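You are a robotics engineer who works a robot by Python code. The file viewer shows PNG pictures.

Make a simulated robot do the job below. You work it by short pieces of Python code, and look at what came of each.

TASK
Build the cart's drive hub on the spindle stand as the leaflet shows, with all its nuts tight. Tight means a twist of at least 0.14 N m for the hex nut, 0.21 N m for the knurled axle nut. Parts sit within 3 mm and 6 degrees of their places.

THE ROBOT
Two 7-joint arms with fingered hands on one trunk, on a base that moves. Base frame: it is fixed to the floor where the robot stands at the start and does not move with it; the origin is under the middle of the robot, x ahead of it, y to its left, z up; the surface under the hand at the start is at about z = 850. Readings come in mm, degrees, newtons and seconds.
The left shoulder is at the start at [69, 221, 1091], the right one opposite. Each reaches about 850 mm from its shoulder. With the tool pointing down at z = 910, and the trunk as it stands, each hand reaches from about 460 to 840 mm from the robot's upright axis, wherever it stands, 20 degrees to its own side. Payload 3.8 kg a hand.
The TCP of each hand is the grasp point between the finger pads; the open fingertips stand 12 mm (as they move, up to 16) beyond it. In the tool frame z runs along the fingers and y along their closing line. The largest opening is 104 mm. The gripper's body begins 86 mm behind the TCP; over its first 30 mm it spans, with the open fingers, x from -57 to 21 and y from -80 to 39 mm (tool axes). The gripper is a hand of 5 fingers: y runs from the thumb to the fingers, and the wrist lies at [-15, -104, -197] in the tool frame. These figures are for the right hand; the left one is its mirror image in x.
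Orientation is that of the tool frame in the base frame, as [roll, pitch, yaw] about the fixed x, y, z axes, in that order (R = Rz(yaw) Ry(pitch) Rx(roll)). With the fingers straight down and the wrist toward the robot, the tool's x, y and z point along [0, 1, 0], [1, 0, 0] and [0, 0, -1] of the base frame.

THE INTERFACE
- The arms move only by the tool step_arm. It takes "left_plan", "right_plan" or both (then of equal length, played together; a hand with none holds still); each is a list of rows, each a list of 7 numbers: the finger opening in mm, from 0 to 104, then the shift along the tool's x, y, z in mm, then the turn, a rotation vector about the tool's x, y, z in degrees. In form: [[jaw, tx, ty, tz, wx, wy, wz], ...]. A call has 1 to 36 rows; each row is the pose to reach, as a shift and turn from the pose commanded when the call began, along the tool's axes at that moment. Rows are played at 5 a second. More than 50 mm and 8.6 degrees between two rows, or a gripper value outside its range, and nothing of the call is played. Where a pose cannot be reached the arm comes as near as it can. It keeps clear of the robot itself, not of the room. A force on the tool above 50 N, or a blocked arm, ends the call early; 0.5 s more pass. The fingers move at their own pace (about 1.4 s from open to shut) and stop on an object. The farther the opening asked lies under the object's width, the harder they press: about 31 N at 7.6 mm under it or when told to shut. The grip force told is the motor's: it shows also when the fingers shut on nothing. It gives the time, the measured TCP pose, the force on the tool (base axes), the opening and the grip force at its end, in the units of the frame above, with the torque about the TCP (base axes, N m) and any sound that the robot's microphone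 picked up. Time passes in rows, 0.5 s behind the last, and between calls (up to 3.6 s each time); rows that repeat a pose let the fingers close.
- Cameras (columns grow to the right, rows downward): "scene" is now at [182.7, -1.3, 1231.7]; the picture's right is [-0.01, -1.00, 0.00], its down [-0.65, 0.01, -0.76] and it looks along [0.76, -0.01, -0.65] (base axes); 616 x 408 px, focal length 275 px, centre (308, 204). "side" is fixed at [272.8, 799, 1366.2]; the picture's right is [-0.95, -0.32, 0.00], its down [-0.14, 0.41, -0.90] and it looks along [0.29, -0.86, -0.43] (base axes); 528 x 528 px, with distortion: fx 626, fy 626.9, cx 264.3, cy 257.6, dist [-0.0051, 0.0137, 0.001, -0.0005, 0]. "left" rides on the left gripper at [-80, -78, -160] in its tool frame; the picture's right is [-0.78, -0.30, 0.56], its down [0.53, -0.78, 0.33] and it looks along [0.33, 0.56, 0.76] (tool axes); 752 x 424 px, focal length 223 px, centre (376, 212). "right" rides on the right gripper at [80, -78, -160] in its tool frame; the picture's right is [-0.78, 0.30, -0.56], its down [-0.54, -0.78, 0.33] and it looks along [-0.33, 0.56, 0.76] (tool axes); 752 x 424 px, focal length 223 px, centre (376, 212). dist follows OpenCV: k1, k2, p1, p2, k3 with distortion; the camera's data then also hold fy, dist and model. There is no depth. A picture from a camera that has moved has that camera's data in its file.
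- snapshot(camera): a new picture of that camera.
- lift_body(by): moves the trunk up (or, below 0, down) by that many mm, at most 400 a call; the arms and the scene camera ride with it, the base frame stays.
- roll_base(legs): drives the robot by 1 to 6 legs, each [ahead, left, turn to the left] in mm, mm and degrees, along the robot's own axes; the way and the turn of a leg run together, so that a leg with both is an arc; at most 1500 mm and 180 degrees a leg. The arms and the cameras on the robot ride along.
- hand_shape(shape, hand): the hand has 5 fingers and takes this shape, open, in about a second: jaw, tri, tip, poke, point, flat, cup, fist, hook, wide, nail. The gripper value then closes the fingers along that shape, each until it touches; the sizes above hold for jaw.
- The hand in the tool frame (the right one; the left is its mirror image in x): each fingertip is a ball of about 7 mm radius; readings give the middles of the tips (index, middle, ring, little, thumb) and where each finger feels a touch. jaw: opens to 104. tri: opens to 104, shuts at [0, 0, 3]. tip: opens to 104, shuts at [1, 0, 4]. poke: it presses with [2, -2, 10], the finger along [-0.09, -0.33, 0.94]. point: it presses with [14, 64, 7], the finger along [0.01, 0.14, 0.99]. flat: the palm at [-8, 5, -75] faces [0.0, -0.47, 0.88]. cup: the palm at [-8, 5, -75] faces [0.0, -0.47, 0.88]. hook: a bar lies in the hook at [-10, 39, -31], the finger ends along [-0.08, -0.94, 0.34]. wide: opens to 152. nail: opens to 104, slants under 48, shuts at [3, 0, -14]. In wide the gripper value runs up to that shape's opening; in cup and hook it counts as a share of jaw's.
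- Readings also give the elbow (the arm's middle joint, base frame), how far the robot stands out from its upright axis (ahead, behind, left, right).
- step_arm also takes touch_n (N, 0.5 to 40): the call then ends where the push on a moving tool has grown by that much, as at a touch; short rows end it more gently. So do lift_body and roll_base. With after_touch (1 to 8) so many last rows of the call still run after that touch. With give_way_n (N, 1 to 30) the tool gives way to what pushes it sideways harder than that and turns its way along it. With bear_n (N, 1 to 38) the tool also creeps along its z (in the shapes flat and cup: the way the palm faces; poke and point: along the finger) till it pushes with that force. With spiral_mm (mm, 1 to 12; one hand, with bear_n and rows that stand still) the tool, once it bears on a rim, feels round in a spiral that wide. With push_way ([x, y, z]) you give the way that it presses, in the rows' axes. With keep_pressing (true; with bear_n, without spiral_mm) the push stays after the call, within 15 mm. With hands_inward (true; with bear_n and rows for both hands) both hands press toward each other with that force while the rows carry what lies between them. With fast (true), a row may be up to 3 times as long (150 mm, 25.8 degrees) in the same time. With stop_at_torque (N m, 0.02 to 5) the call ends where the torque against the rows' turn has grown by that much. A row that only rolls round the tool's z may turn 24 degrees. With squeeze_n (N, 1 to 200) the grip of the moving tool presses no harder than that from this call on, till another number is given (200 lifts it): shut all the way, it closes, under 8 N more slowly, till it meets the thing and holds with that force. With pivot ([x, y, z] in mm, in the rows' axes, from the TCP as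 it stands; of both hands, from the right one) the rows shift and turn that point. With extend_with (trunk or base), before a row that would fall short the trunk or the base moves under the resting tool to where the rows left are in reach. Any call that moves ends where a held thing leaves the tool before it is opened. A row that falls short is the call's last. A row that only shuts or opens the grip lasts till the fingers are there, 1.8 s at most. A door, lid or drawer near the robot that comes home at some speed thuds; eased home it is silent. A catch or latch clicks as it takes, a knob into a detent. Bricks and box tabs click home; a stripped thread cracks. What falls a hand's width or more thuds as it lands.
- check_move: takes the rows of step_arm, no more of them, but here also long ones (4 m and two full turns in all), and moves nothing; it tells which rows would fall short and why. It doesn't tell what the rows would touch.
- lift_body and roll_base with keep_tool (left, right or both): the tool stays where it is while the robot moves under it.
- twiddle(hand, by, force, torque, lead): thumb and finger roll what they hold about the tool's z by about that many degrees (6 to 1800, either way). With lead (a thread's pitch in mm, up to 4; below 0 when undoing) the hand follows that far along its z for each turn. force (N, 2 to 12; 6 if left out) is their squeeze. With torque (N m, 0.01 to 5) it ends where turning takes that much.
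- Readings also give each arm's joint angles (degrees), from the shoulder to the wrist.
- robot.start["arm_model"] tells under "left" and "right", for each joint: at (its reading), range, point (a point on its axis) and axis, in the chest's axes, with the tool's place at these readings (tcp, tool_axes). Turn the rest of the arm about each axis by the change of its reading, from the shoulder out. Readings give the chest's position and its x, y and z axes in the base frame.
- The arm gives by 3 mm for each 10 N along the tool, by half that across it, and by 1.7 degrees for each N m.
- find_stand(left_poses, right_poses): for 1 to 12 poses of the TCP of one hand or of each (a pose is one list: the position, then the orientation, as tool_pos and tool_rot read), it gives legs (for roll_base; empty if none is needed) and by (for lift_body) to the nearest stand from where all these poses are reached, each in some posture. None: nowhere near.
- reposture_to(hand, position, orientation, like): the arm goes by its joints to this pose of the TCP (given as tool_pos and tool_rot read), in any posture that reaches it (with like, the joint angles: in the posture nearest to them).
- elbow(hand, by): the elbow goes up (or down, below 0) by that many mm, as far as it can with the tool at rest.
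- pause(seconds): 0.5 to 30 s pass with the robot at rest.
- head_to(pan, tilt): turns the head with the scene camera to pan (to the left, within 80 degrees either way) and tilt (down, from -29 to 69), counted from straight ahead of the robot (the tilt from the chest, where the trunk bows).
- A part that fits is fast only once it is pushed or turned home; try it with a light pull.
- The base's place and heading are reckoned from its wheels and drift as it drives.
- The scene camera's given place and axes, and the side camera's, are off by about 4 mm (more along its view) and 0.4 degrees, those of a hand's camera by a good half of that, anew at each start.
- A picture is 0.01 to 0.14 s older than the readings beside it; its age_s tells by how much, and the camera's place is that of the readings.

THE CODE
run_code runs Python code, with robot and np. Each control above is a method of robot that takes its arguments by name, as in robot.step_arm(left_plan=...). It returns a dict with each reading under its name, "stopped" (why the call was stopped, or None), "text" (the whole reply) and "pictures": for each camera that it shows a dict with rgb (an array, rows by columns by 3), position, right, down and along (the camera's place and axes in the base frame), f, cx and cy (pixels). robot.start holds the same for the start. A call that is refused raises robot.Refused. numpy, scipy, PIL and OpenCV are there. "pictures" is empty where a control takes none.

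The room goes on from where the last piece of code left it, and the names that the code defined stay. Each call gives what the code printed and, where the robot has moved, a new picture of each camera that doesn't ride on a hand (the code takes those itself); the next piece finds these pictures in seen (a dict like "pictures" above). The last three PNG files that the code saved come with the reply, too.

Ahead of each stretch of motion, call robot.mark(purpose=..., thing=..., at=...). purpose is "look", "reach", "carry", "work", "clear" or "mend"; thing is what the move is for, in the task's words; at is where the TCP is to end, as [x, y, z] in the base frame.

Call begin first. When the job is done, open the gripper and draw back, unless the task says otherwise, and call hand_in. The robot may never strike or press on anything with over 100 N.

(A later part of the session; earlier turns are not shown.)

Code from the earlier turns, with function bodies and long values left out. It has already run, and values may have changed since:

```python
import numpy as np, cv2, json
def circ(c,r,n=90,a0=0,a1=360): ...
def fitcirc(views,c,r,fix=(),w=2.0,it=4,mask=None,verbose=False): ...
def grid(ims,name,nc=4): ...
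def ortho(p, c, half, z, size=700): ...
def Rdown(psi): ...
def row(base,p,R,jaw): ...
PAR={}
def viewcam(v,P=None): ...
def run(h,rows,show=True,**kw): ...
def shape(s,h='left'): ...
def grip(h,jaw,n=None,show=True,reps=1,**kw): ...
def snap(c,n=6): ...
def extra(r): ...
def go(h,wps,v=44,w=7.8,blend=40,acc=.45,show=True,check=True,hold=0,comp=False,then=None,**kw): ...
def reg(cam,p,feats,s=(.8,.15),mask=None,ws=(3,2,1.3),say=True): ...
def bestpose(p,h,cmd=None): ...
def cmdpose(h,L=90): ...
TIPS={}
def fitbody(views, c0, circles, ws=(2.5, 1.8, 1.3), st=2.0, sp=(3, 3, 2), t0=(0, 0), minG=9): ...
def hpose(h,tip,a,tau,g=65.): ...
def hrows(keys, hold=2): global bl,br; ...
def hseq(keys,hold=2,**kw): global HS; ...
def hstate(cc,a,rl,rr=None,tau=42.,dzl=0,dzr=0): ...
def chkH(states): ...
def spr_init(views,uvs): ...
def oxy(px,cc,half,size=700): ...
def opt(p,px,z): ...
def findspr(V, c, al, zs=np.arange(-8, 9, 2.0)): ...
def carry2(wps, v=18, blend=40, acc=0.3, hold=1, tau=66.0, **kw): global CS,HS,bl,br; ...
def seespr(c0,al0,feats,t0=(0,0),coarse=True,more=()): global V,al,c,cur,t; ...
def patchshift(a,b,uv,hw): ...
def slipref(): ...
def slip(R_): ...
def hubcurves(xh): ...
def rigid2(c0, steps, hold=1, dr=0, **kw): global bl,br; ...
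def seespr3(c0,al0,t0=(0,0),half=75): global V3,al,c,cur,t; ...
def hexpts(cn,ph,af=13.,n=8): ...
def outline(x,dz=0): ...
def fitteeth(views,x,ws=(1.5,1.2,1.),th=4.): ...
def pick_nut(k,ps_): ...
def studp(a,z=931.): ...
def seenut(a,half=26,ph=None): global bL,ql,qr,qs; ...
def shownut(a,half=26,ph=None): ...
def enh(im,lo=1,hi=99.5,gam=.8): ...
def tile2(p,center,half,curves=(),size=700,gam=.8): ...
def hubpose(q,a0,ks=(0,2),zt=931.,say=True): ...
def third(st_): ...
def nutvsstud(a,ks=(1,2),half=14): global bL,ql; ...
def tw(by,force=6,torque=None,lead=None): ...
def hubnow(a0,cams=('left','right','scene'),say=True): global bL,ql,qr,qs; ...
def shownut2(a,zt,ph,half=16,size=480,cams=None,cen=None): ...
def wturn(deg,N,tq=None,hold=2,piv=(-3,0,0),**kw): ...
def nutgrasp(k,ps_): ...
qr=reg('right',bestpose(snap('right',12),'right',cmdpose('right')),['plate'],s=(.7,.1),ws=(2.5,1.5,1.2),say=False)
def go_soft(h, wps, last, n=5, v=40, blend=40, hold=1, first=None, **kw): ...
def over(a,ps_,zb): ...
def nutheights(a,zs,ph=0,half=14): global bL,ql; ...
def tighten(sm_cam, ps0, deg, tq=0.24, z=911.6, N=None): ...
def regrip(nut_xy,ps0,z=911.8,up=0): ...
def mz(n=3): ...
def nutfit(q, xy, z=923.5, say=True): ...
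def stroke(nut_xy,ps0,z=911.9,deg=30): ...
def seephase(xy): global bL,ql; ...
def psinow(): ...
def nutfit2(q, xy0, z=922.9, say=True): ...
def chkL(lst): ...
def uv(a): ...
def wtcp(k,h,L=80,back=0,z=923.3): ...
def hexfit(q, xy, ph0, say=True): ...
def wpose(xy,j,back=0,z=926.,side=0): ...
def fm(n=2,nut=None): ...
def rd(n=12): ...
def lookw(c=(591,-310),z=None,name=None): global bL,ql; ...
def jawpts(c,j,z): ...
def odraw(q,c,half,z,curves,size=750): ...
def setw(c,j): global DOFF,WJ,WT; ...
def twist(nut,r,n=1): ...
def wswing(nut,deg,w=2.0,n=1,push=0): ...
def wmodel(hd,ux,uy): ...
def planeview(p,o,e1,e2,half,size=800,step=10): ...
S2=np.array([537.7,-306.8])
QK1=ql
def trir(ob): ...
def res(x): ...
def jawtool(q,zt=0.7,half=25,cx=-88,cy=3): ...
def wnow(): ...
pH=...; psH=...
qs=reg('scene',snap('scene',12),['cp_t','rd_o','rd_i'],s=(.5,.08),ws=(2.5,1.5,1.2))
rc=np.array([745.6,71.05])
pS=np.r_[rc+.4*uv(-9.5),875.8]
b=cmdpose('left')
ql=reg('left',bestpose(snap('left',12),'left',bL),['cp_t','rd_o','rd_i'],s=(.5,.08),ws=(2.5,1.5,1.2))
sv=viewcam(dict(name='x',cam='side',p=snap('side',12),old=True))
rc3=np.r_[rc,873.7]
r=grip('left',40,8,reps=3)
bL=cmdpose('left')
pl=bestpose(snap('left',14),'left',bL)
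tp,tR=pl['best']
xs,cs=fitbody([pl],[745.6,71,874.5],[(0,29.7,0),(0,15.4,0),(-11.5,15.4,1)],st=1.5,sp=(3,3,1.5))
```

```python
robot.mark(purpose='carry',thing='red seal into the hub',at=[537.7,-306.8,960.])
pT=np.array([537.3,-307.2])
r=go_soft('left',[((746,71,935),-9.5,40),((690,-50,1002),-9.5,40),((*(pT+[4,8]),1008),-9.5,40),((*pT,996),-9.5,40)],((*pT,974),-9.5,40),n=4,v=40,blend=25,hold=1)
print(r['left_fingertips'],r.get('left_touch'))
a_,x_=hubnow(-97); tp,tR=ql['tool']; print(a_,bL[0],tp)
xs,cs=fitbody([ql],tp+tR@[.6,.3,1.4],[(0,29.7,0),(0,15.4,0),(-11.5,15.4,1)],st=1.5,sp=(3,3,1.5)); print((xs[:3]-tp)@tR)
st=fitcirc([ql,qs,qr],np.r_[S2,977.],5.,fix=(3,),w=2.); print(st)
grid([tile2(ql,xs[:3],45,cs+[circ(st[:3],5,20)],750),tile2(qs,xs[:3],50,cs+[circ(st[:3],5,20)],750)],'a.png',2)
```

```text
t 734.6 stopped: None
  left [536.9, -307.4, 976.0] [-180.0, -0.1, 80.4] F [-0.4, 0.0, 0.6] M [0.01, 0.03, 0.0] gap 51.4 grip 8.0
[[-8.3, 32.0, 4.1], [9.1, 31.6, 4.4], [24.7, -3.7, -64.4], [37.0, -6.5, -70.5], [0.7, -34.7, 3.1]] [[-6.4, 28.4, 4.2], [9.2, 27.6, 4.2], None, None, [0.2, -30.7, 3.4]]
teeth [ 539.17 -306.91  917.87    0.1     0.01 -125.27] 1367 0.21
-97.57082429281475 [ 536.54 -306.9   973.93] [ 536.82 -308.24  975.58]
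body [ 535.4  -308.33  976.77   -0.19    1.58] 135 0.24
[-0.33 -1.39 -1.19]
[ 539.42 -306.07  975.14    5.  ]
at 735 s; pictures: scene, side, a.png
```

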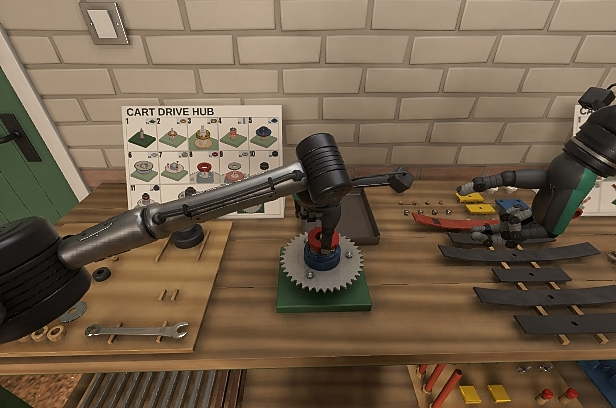

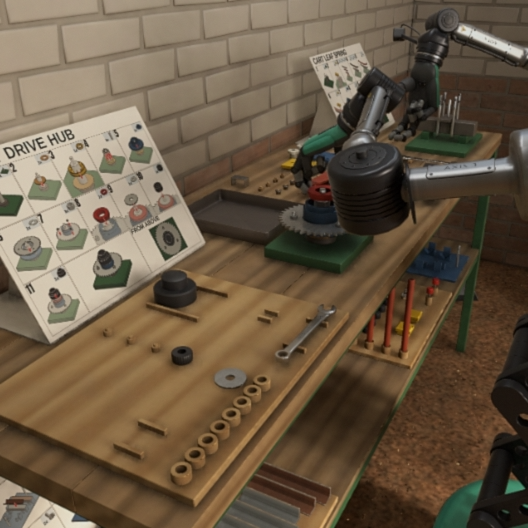

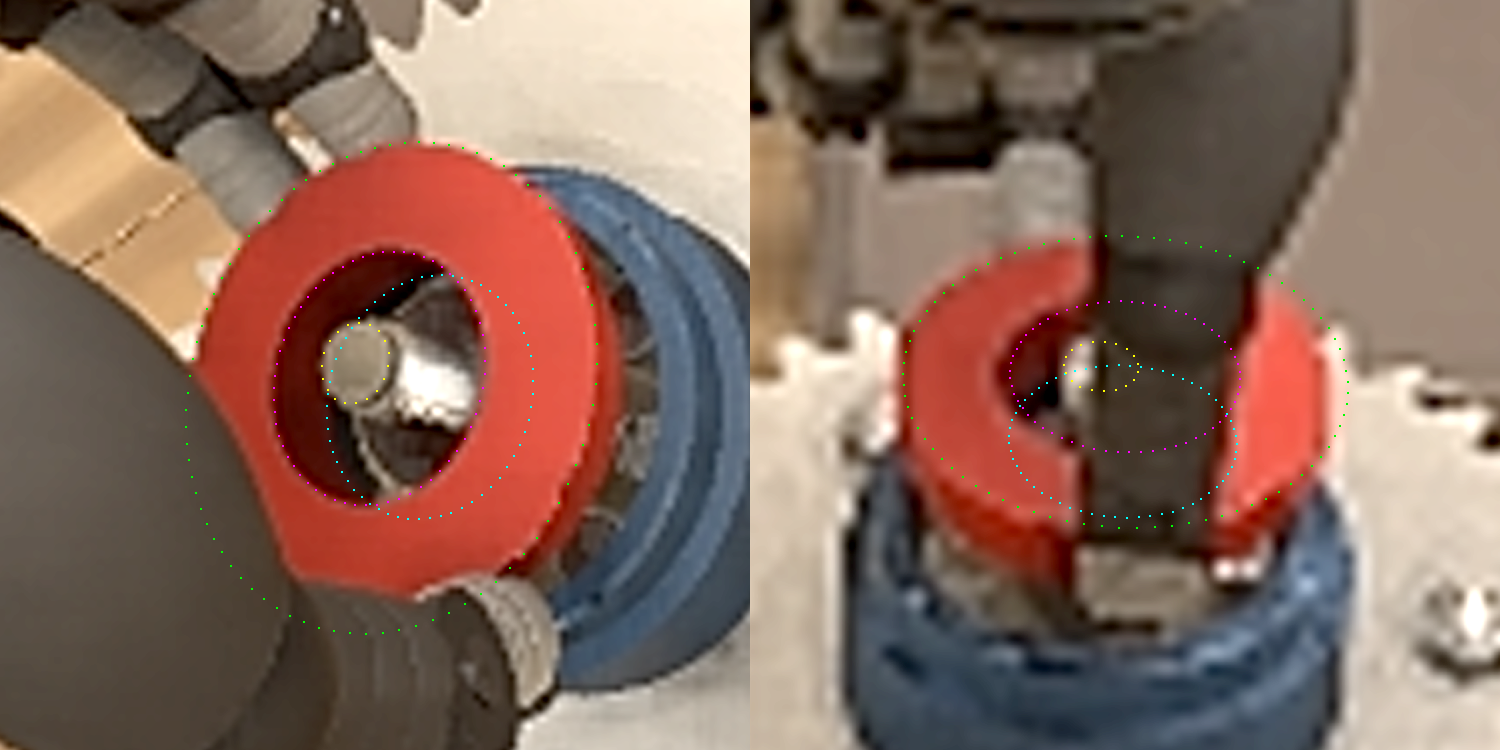

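```python
xs,cs=fitbody([ql,qs,qr],[536.8,-307.2,974.2],[(0,29.7,0),(0,15.4,0),(-11.5,15.4,1)],st=1.0,sp=(3,3,1.5)); print((xs[:3]-tp)@tR)
st=fitcirc([ql],np.r_[538.4,-306.8,977.],5.,fix=(2,3),w=2.); print(st)
hb=fitcirc([ql,qs,qr],np.r_[539,-306.8,950.3],31.3,fix=(3,),w=2.); print(hb)
grid([tile2(ql,xs[:3],45,cs+[circ(st[:3],5,20),circ(hb[:3],31.3)],500),tile2(qs,xs[:3],50,cs+[circ(st[:3],5,20),circ(hb[:3],31.3)],500),tile2(qr,xs[:3],50,cs+[circ(st[:3],5,20),circ(hb[:3],31.3)],500)],'a.png',3)
```

```text
body [ 535.8  -308.    976.05    0.01    0.88] 267 0.3
[ 0.06 -1.05 -0.47]
[ 538.32 -307.04  977.      5.  ]
[ 537.19 -308.82  951.31   31.3 ]
at 735 s; pictures: a.png
```

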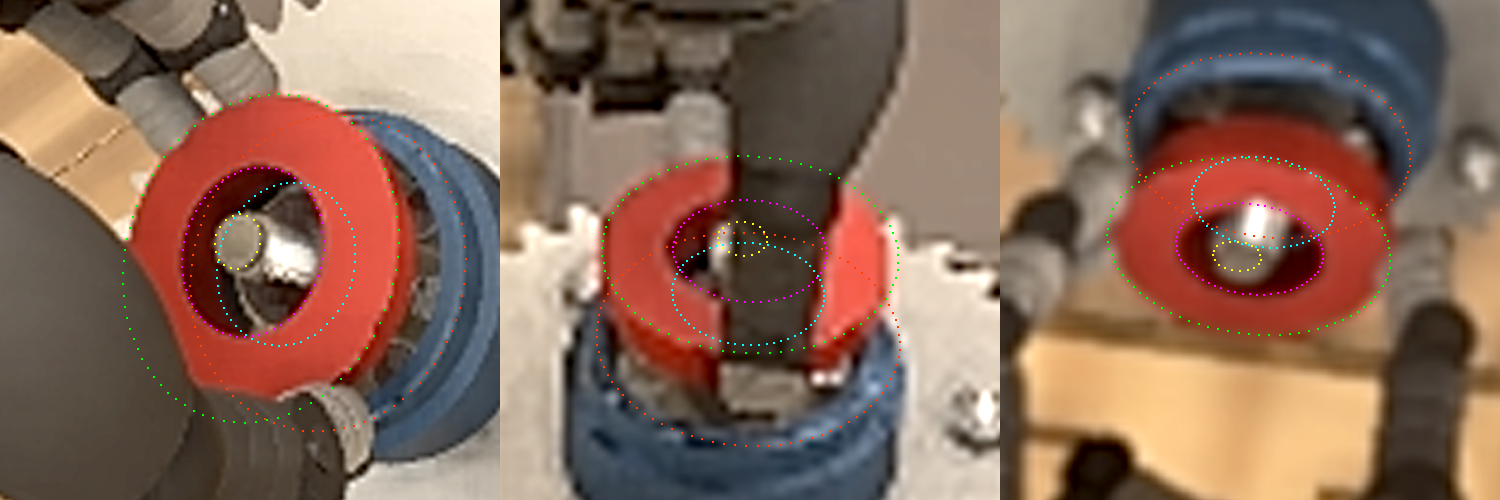

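```python
r=go('left',[((538.2,-306.5,971.5),-9.5,40),((538.3,-306.5,959.0),-9.5,40)],v=2.5,blend=1,hold=1,touch_n=3)
print(r['left_fingertips'],r.get('left_touch'))
a_,x_=hubnow(-97); tp,tR=ql['tool']; print(a_,bL[0],tp)
xs,cs=fitbody([ql,qs,qr],tp+tR@[.3,-.5,.6],[(0,29.7,0),(0,15.4,0)],st=1.5,sp=(3,3,1.5)); print((xs[:3]-tp)@tR)
grid([tile2(q,xs[:3],48,cs,500) for q in (ql,qs,qr)],'a.png',3)
```

```text
meas-cmd [ 0.36 -0.5   2.07]
t 736.8 stopped: None
  left [538.9, -306.2, 958.9] [-180.0, -0.1, 80.4] F [0.5, -0.8, -0.8] M [0.0, 0.01, 0.05] gap 51.4 grip 8.1
[[-8.3, 32.0, 4.1], [9.1, 31.6, 4.4], [24.7, -3.7, -64.4], [37.0, -6.5, -70.5], [0.7, -34.7, 3.1]] [[-6.5, 28.2, 4.9], [8.8, 28.0, 4.4], None, None, [-0.2, -29.7, 2.4]]
teeth [ 539.38 -306.38  917.08   -0.01    0.13 -125.38] 1388 0.25
-97.67678225967985 [ 538.31 -306.72  959.15] [ 538.8  -306.47  958.68]
body [ 537.44 -306.49  959.84   -0.15    1.18] 209 0.28
[-0.25 -1.34 -1.15]
at 737 s; pictures: scene, side, a.png
```

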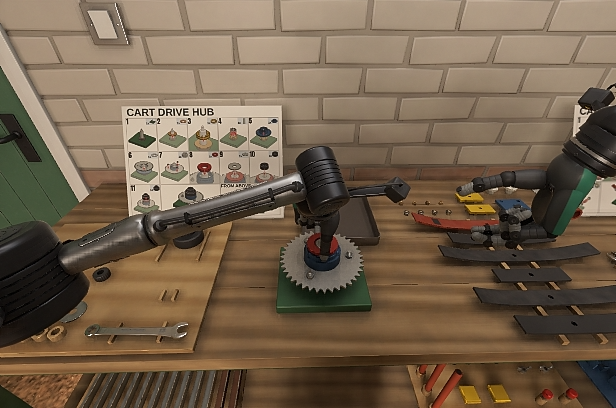

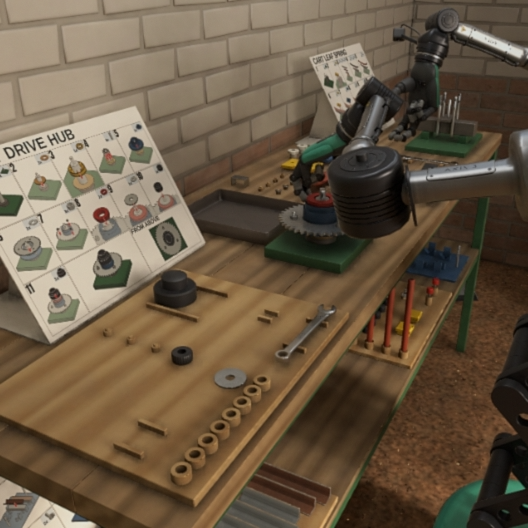

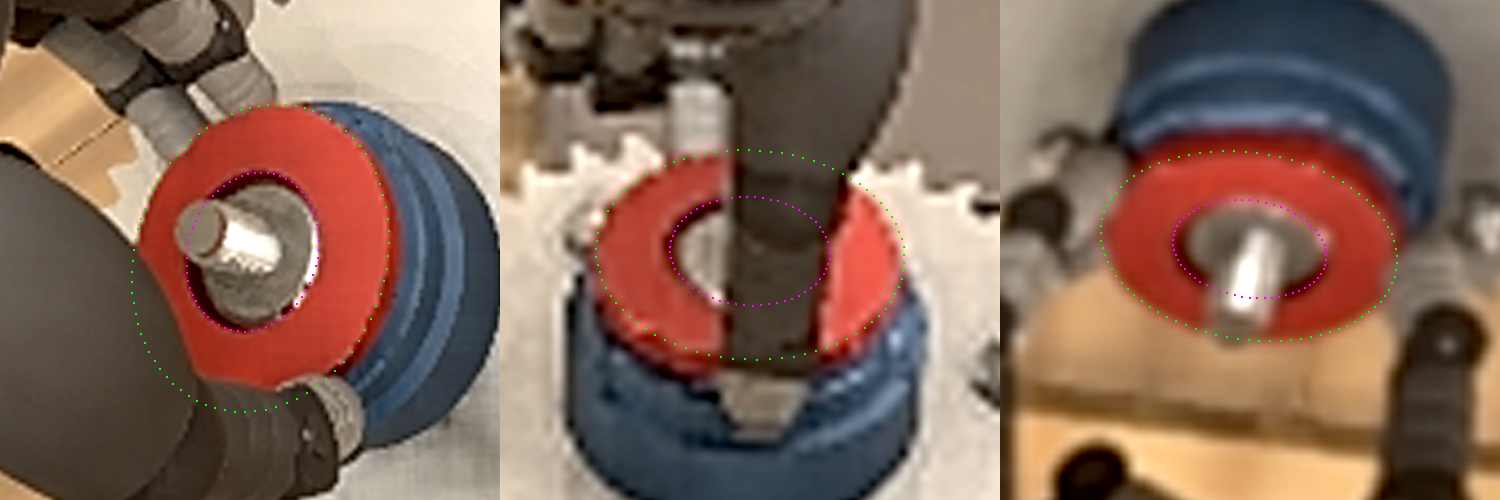

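```python
r=go('left',[((538.2,-306.6,956.0),-9.5,40)],v=1.5,hold=0,touch_n=2.5); print(r['left_fingertips'],r.get('left_touch'))
robot.mark(purpose='reach',thing='hub (turn it back to the leaflet position)',at=[537.8,-306.8,950.8])
r=go_soft('left',[((538.0,-306.7,955.5),-9.5,78)],((537.8,-306.8,950.9),-9.5,78),n=3,v=10,hold=0,first=78)
print(r['left_fingertips'],r.get('left_touch'))
a_,x_=hubnow(-97); tp,tR=ql['tool']; print(a_,bL[0],tp)
xs,cs=fitbody([ql,qs,qr],[538,-306.8,955.5],[(0,29.7,0),(0,15.4,0)],st=1.5,sp=(3,3,3))
grid([tile2(q,xs[:3],48,cs,500) for q in (ql,qs,qr)],'a.png',3)
```

```text
meas-cmd [ 0.59  0.52 -0.25]
t 738.6 stopped: stopped in row 5 (left hand): the force on the tool changed by as much as was asked; the commanded pose now lies on the row's line, as far along as the tool got
  left [539.5, -306.8, 957.2] [-180.0, -0.1, 80.4] F [0.7, -0.4, 1.7] M [0.0, -0.03, -0.01] gap 51.8 grip 8.3
  >> stopped in row 5 (left hand): the force on the tool changed by as much as was asked; the commanded pose now lies on the row's line, as far along as the tool got
[[-8.3, 32.0, 4.1], [9.1, 31.6, 4.4], [24.7, -3.7, -64.4], [37.0, -6.5, -70.5], [0.7, -34.7, 3.1]] [[-7.5, 27.7, 4.7], [9.1, 28.6, 5.0], None, None, [0.0, -29.9, 4.2]]
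t 741.0 stopped: None
  left [537.6, -307.2, 951.5] [-180.0, -0.1, 80.4] F [-0.3, -0.5, -0.2] M [0.01, -0.02, -0.01] gap 80.0 grip 0.1
[[-9.1, 46.6, 4.1], [8.7, 45.8, 4.5], [24.3, -6.1, -55.8], [37.2, -7.8, -61.9], [0.1, -46.5, 2.6]] None
teeth [ 539.49 -307.1   917.32    0.      0.02 -125.42] 1324 0.25
-97.7225176253184 [ 537.87 -306.51  950.82] [ 537.42 -307.97  951.39]
body [ 537.13 -307.85  959.     -0.25    0.92] 212 0.33
at 741 s; pictures: scene, side, a.png
```

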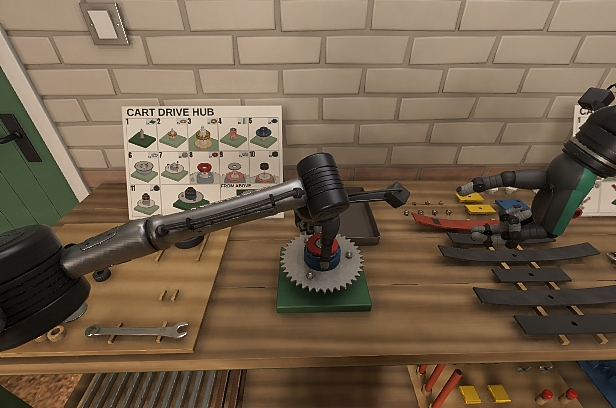

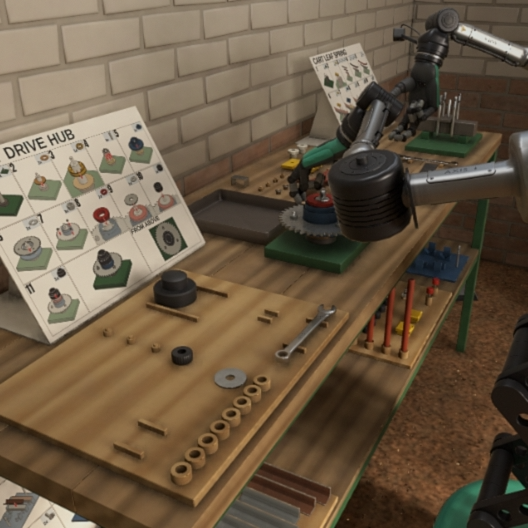

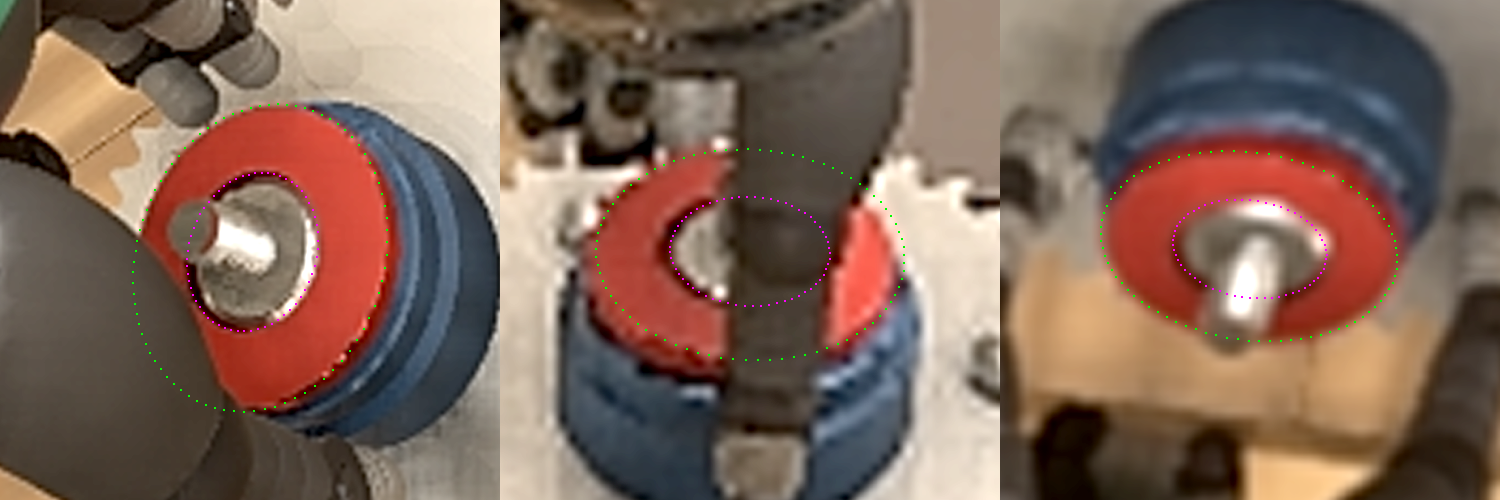

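```python
r=grip('left',40,14,reps=1)
robot.mark(purpose='work',thing='hub (turn it back to the leaflet position)',at=[537.8,-306.8,950.6])
r=go('left',[((537.8,-306.7,950.4),-9.5-33,40)],v=20,w=4.5,blend=1,hold=1)
print(r['left_fingertips'],r.get('left_touch'))
a_,x_=hubnow(-129.5); tp,tR=ql['tool']; print(a_,bL[0],tp)
xs,cs=fitbody([ql,qs,qr],[537.7,-307.3,957.5],[(0,29.7,0),(0,15.4,0)],st=1.5,sp=(3,3,3))
grid([tile2(q,xs[:3],48,cs,500) for q in (ql,qs,qr)]+[odraw(ql,S2,90,922.9,[np.array([np.r_[S2+54.2*uv(-9.4+120*k),922.9] for k in range(3)])],500)],'a.png',2)
```

```text
t 742.3 stopped: None
  left [538.0, -306.6, 950.8] [180.0, -0.1, 80.4] F [0.9, 0.7, -1.0] M [0.01, -0.05, -0.03] gap 57.2 grip 13.4
  tips [[-8.9, 35.3, 4.6], [8.7, 36.6, 4.4], [25.2, -6.7, -60.3], [35.9, -6.5, -66.4], [-0.4, -36.9, 2.1]] ['left_touch: [[-8.4, 30.5, 3.4], [6.5, 34.2, 9.5], -, -, [0.1, -31.1, 3.9]]']
  meas-cmd [ 0.31 -0.16  0.01]
t 745.0 stopped: None
  left [538.1, -306.2, 950.6] [179.9, 0.2, 47.8] F [-1.0, 0.9, 1.1] M [-0.03, -0.03, 0.16] gap 56.3 grip 13.8
[[-8.9, 35.3, 4.6], [8.7, 36.6, 4.4], [24.3, -3.8, -65.6], [38.7, -6.2, -71.8], [0.0, -38.6, 2.6]] [[-8.4, 30.2, 4.5], [6.4, 34.1, 10.1], None, None, [-1.0, -33.2, 2.8]]
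teeth [ 539.06 -306.83  917.      0.04    0.05 -156.26] 1314 0.26
-128.55705503349813 [ 537.84 -306.85  950.2 ] [ 538.25 -306.54  950.07]
body [ 536.94 -306.19  958.5     0.89    1.21] 208 0.27
at 745 s; pictures: scene, side, a.png
```

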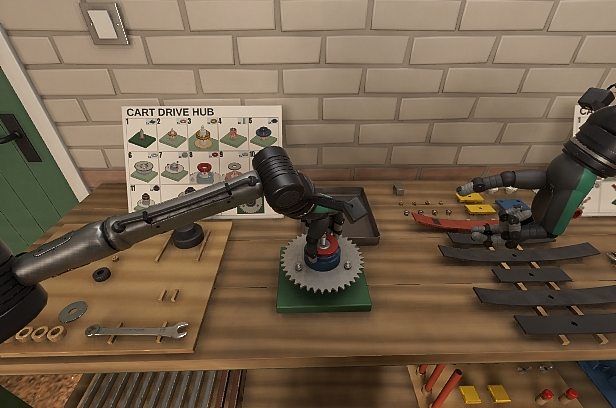

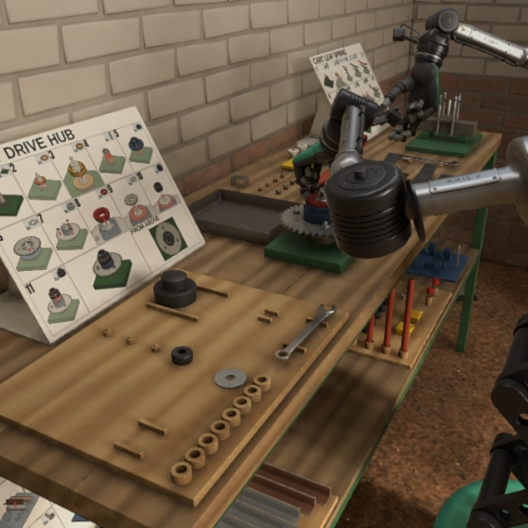

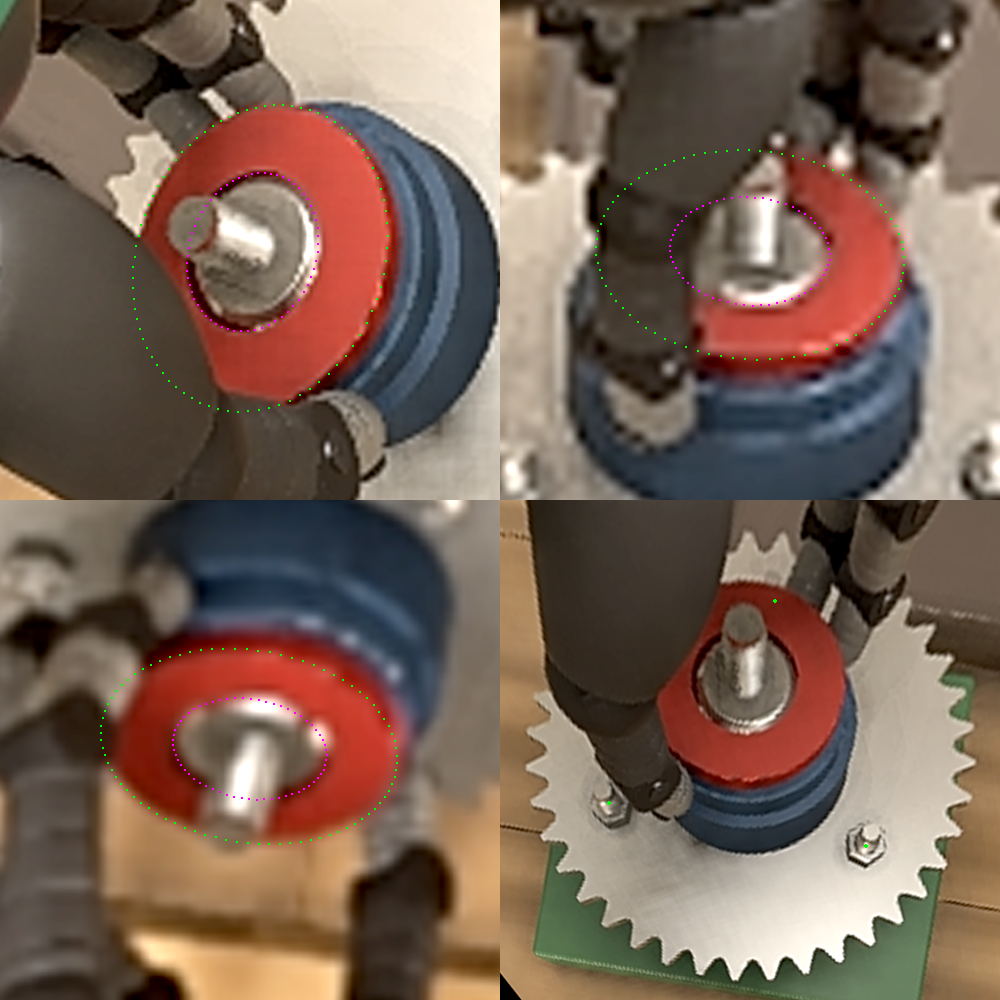

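```python
robot.mark(purpose='work',thing='red seal (press it home)',at=[537.8,-306.8,964.])
b=cmdpose('left'); R_=Rdown(-42); c_=np.array([538.0,-306.7])
rows=[row(b,np.r_[c_,z],R_,g) for z,g in ((950.6,72),(962,72),(975,68),(978,52),(978,38),(976,30),(973,30),(971,30))]
r=run('left',rows,squeeze_n=200); extra(r); print(r['left_fingertips'],r.get('left_touch'))
r=run('left',[[30,0,0,0,0,0,0]]*10,bear_n=16); extra(r); print(r['left_fingertips'],r.get('left_touch'),r.get('left_mean force'))
a_,x_=hubnow(-129); tp,tR=ql['tool']; print(a_,bL[0],tp)
xs,cs=fitbody([ql,qs,qr],[537.7,-307,955.5],[(0,29.7,0),(0,15.4,0)],st=1.5,sp=(3,3,3))
grid([tile2(q,xs[:3],48,cs,500) for q in (ql,qs,qr)],'a.png',3)
```

```text
t 747.9 stopped: None
  left [540.1, -306.7, 970.4] [179.9, 0.1, 47.9] F [-0.6, 0.3, 0.0] M [-0.01, 0.02, 0.01] gap 29.3 grip 0.1
[[-8.7, 21.9, 2.6], [8.8, 21.3, 4.1], [25.4, -6.9, -55.2], [35.8, -7.7, -61.9], [-0.4, -24.4, 2.7]] None
t 750.4 stopped: None
  left [538.3, -307.2, 968.0] [179.7, 0.2, 47.9] F [-1.3, 1.3, 17.2] M [0.15, 0.29, 0.04] gap 30.9 grip 0.1
  >> heard: snap
[[-8.4, 21.5, 4.5], [8.7, 22.0, 3.3], [25.4, -6.9, -55.2], [35.8, -7.7, -61.9], [0.0, -22.4, 3.5]] [[-11.3, 21.7, 12.4], None, None, None, [-4.1, -25.2, 11.4]] [-1.4, 1.22, 14.0]
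teeth [ 537.29 -306.14  918.25    0.36   -0.59 -155.52] 1298 0.37
-127.82451331597049 [ 538.88 -306.62  958.15] [ 538.39 -307.46  965.82]
body [ 538.34 -307.08  954.19   -3.98    0.68] 195 0.38
at 750 s; pictures: scene, side, a.png
```

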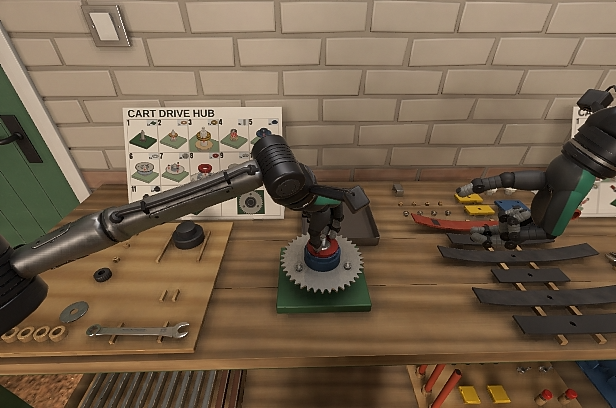

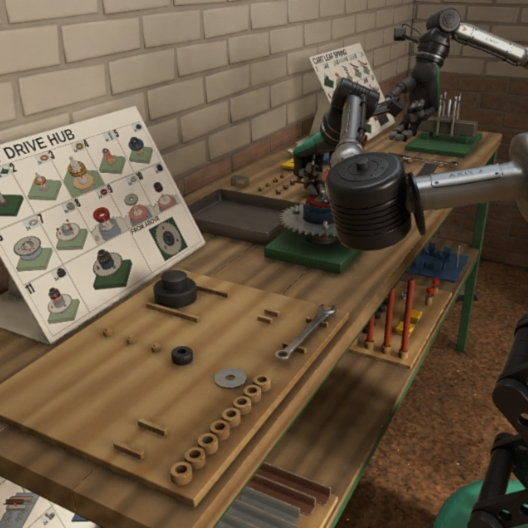

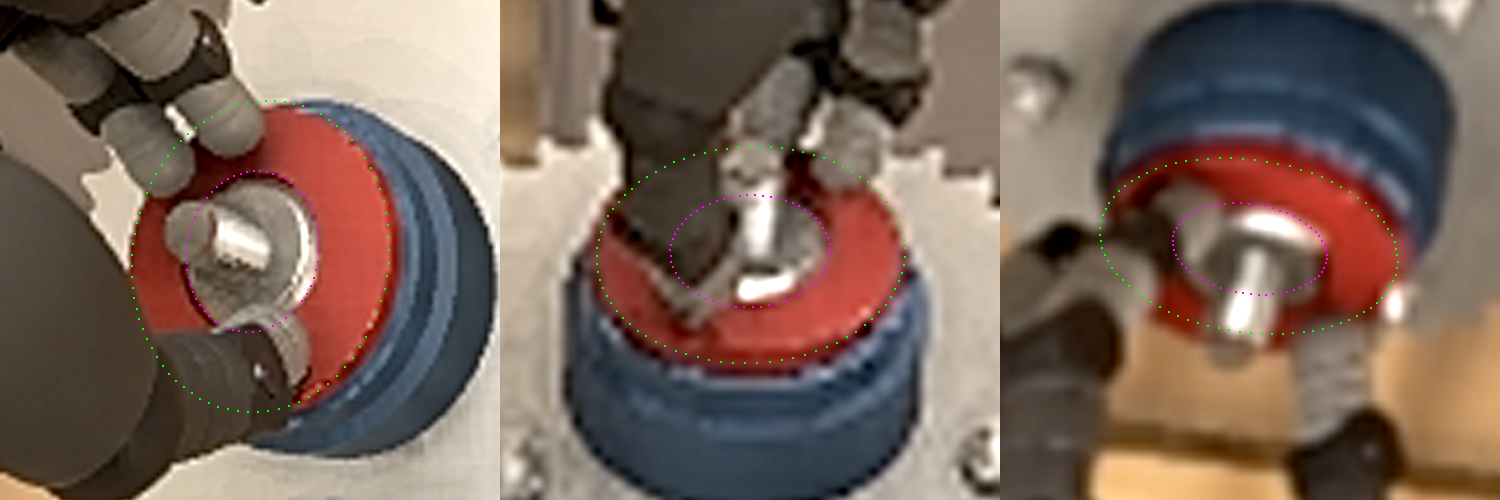

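```python
ql=reg('left',bestpose(snap('left',14),'left',None),['plate'],s=(.8,.12),ws=(2.5,1.5,1.2))
sv=viewcam(dict(name='x',cam='side',p=snap('side',12),old=True))
xs,cs=fitbody([ql,qs,qr],[537.7,-307,955.5],[(0,29.7,0),(0,15.4,0)],st=2,sp=(3,3,3))
c0_=np.r_[537.7,-306.8,950.3]
grid([tile2(q,xs[:3],42,cs+[circ(c0_,31.3),circ(c0_-[0,0,9.3],35.3)],750) for q in (ql,qs,qr,sv)],'a.png',2)
```

```text
reg left [0.13 0.03 0.38 0.01 0.01 0.  ] 45 0.22 [ 538.19 -307.49  967.55]
body [ 538.03 -307.07  956.01   -0.6     0.83] 194 0.38
at 750 s; pictures: a.png
```

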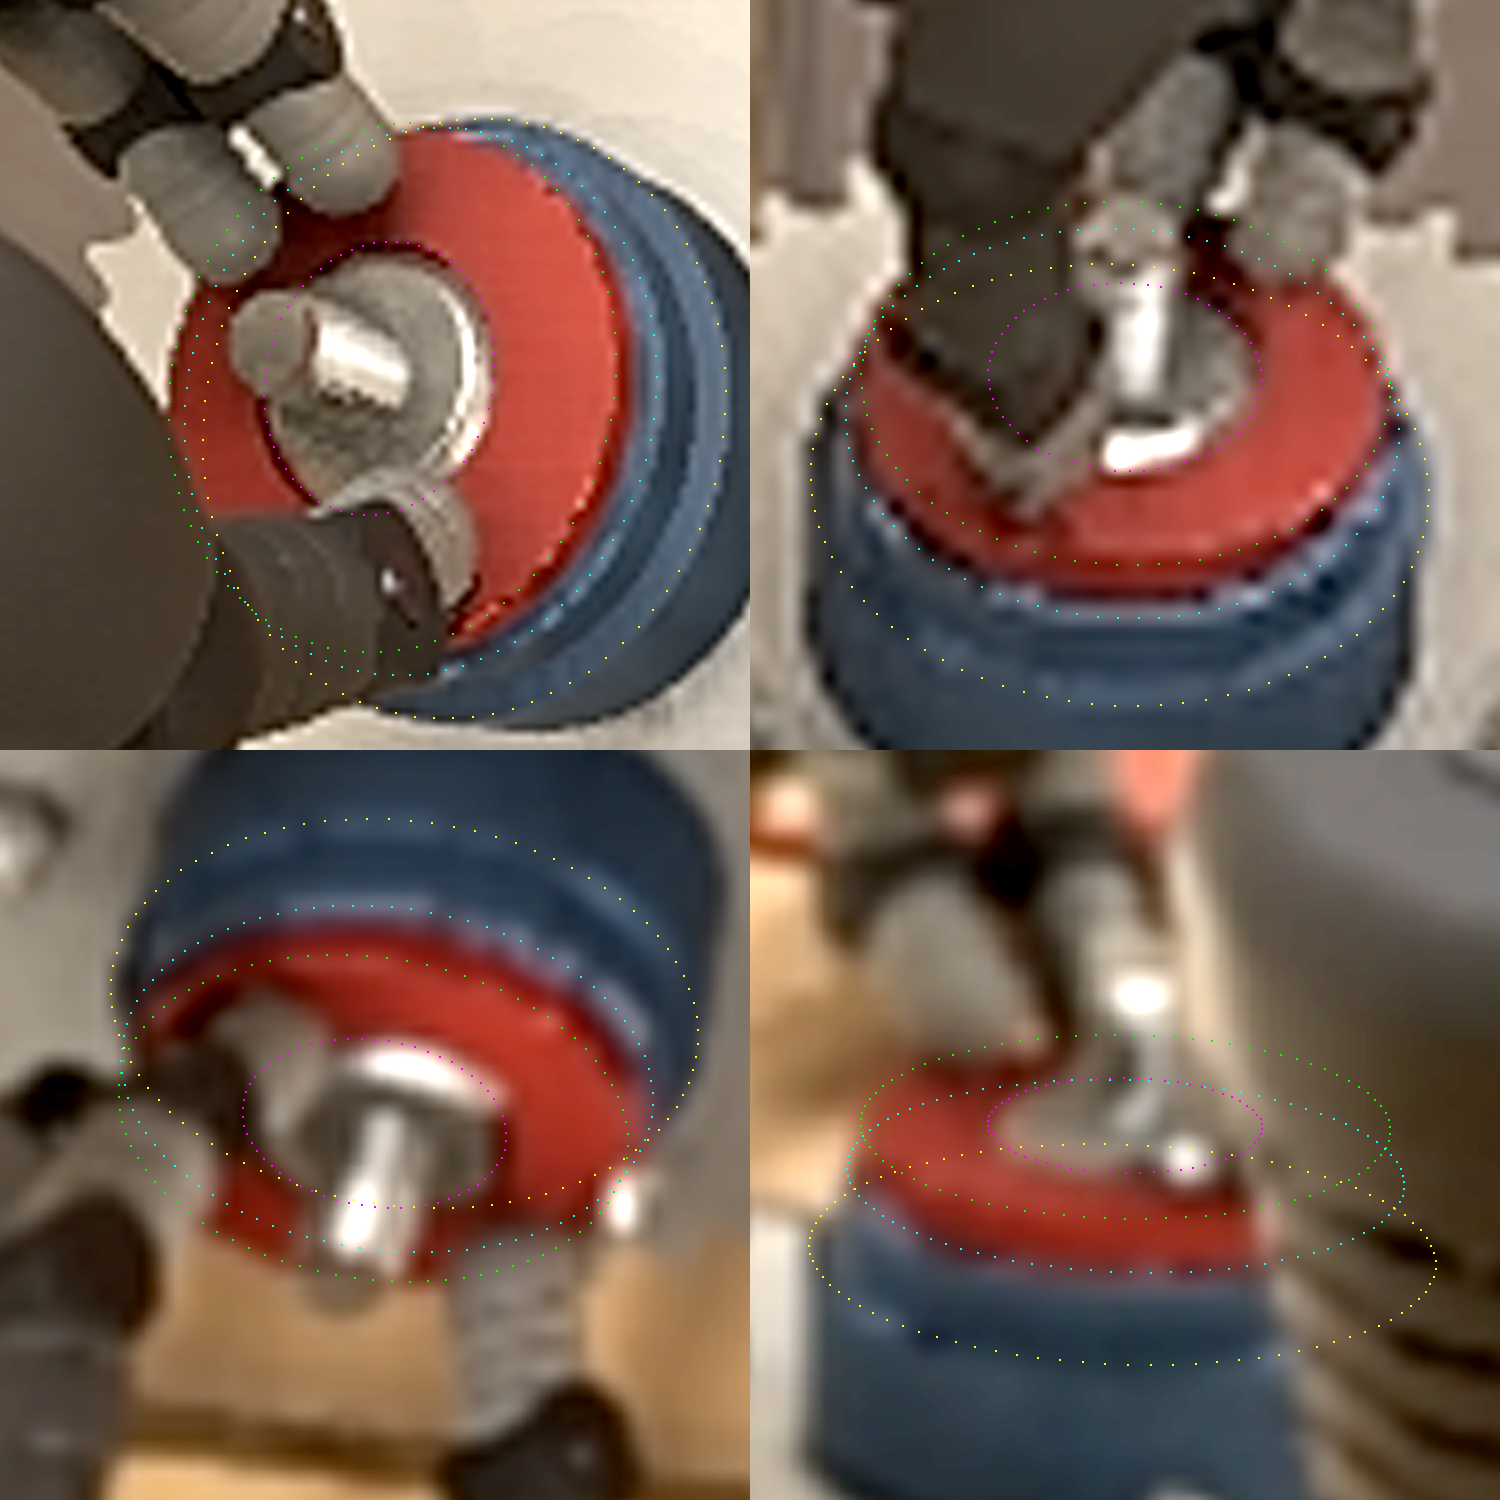

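```python
wc=np.array([542.6,165.6]); psW=-80
robot.mark(purpose='reach',thing='steel washer',at=[543.,169.,855.])
b=cmdpose('left'); print(b[0]); b0=b
r=go('left',[((538.5,-306.7,1000),-42,34),((545,-200,1010),-48,40),((545,100,960),-75,48),((*(wc+3*uv(psW+90)),905),psW,48)],v=44,blend=30,hold=0)
shape('nail')
bL=cmdpose('left'); pl=bestpose(snap('left',14),'left',bL); ql=reg('left',pl,['cp_t','rd_o','rd_i'][:1],s=(.5,.08),ws=(2.5,1.5,1.2)); print(bL[0])
sv=viewcam(dict(name='x',cam='side',p=snap('side',12),old=True))
w1=fitcirc([pl],np.r_[wc,864.65],21.6,fix=(2,),w=2.5); w2=fitcirc([pl],np.r_[wc,864.65],6.45,fix=(2,),w=2.5); print(w1,w2)
grid([odraw(pl,wc,80,864.65,[circ(w1[:3],w1[3]),circ(w2[:3],w2[3],20)],750),tile2(sv,np.r_[wc,880],80,[circ(w1[:3],w1[3])],750)],'a.png',2)
```

```text
[ 538.88 -306.62  958.15]
  meas-cmd [-0.58 -0.58  9.85]
t 753.8 stopped: None
  left [546.0, 165.3, 905.3] [179.8, 0.0, 10.0] F [-0.4, -0.2, 0.5] M [-0.02, -0.01, 0.0] gap 46.9 grip 0.2
t 754.7 stopped: None
  left [546.2, 165.1, 905.5] [179.9, 0.0, 10.0] F [0.4, -0.4, 0.0] M [0.0, -0.02, 0.0] gap 98.9 grip 0.1
[[-2.3, 57.2, 2.9], [9.0, -2.6, -44.2], [25.4, -6.9, -55.2], [35.8, -7.7, -61.9], [-0.4, -58.5, 2.1]]
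 reg left [ 0.03 -0.01  0.03  0.    0.01 -0.  ] 17 0.2 [545.79 165.76 905.1 ]
[546.03 166.04 905.05]
[542.33 165.95 864.65  21.38] [542.68 165.95 864.65   6.46]
at 755 s; pictures: scene, side, a.png
```

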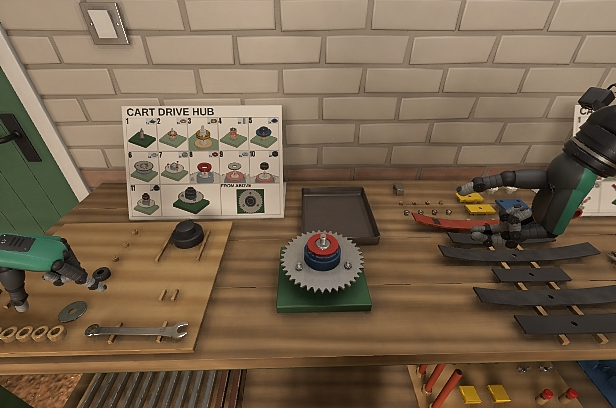

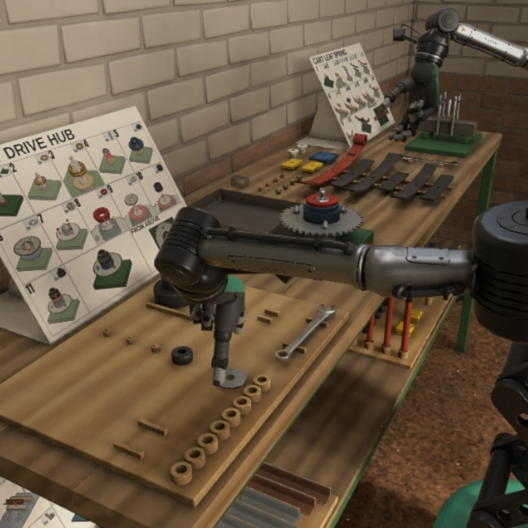

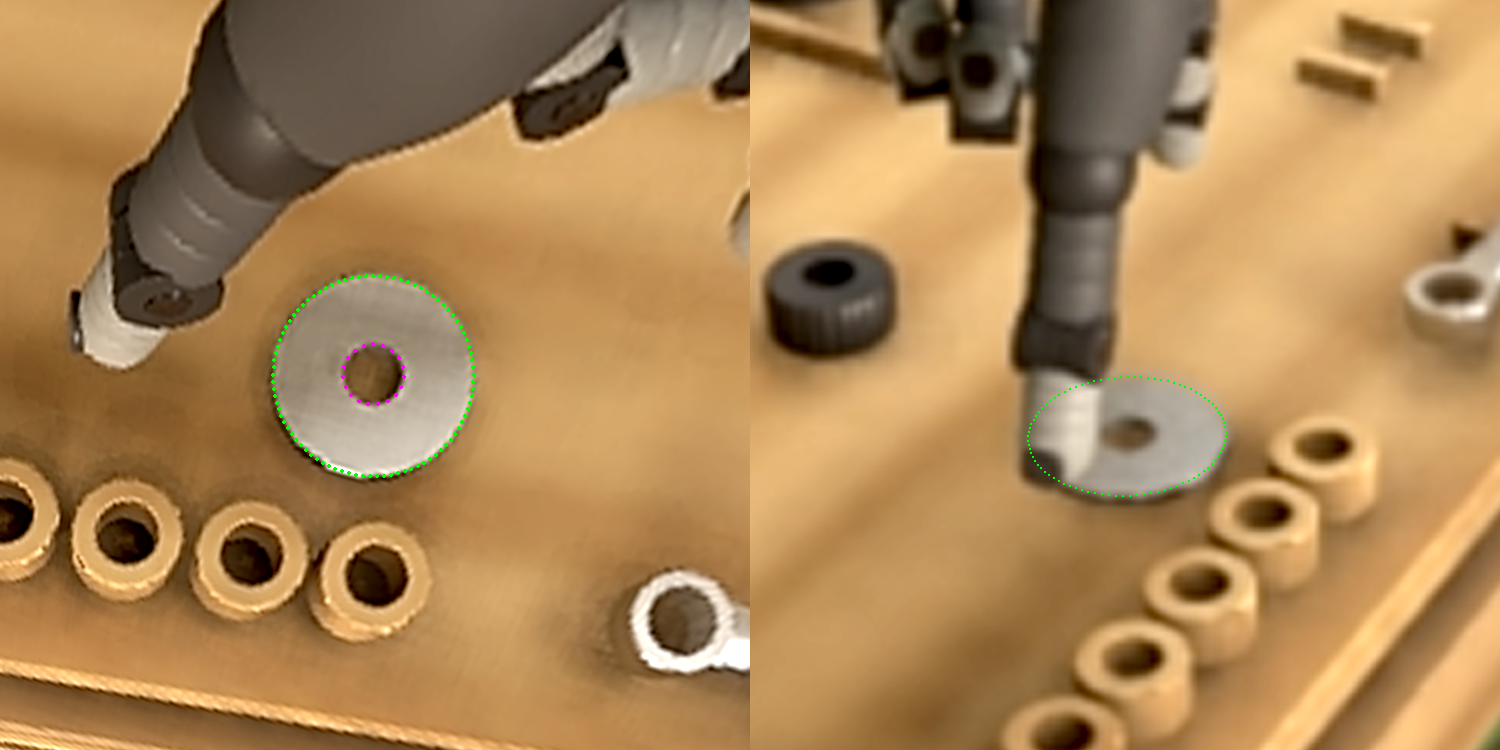

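```python
wc=np.array([542.5,165.95])
r=go('left',[((*(wc+2*uv(psW+90)),890),psW,48),((*(wc+2*uv(psW+90)),878),psW,48)],v=7,blend=1,hold=2)
print(r['left_fingertips'])
bL=cmdpose('left'); pl=bestpose(snap('left',14),'left',bL); print(bL[0],TIPS['left'][[0,4]]); sv=viewcam(dict(name='x',cam='side',p=snap('side',12),old=True)); qs=snap('scene',12)
tp,tR=pl['best']; tips=[tp+tR@t for t in TIPS['left'][[0,4]]]; print(tips)
grid([tile2(pl,np.r_[wc,875],50,[circ(np.r_[wc,864.65],21.5)]+[circ(t,7,16) for t in tips],750),tile2(qs,np.r_[wc,880],55,[circ(np.r_[wc,864.65],21.5)]+[circ(t,7,16) for t in tips],750)],'a.png',2)
```

```text
meas-cmd [ 0.17 -0.94  0.45]
t 756.9 stopped: None
  left [544.1, 166.8, 878.4] [179.9, 0.0, 10.0] F [0.7, 0.0, -0.5] M [0.0, -0.02, -0.02] gap 47.1 grip 0.0
[[-0.7, 31.4, -13.6], [9.1, -3.6, -46.7], [25.6, -7.4, -55.6], [37.8, -7.5, -61.5], [-1.3, -31.6, -14.4]]
[544.31 166.03 878.  ] [[ -0.81  30.83 -14.14]
 [ -1.02 -31.11 -14.15]]
[array([548.15, 135.97, 892.28]), array([537.17, 196.92, 892.14])]
at 757 s; pictures: scene, side, a.png
```

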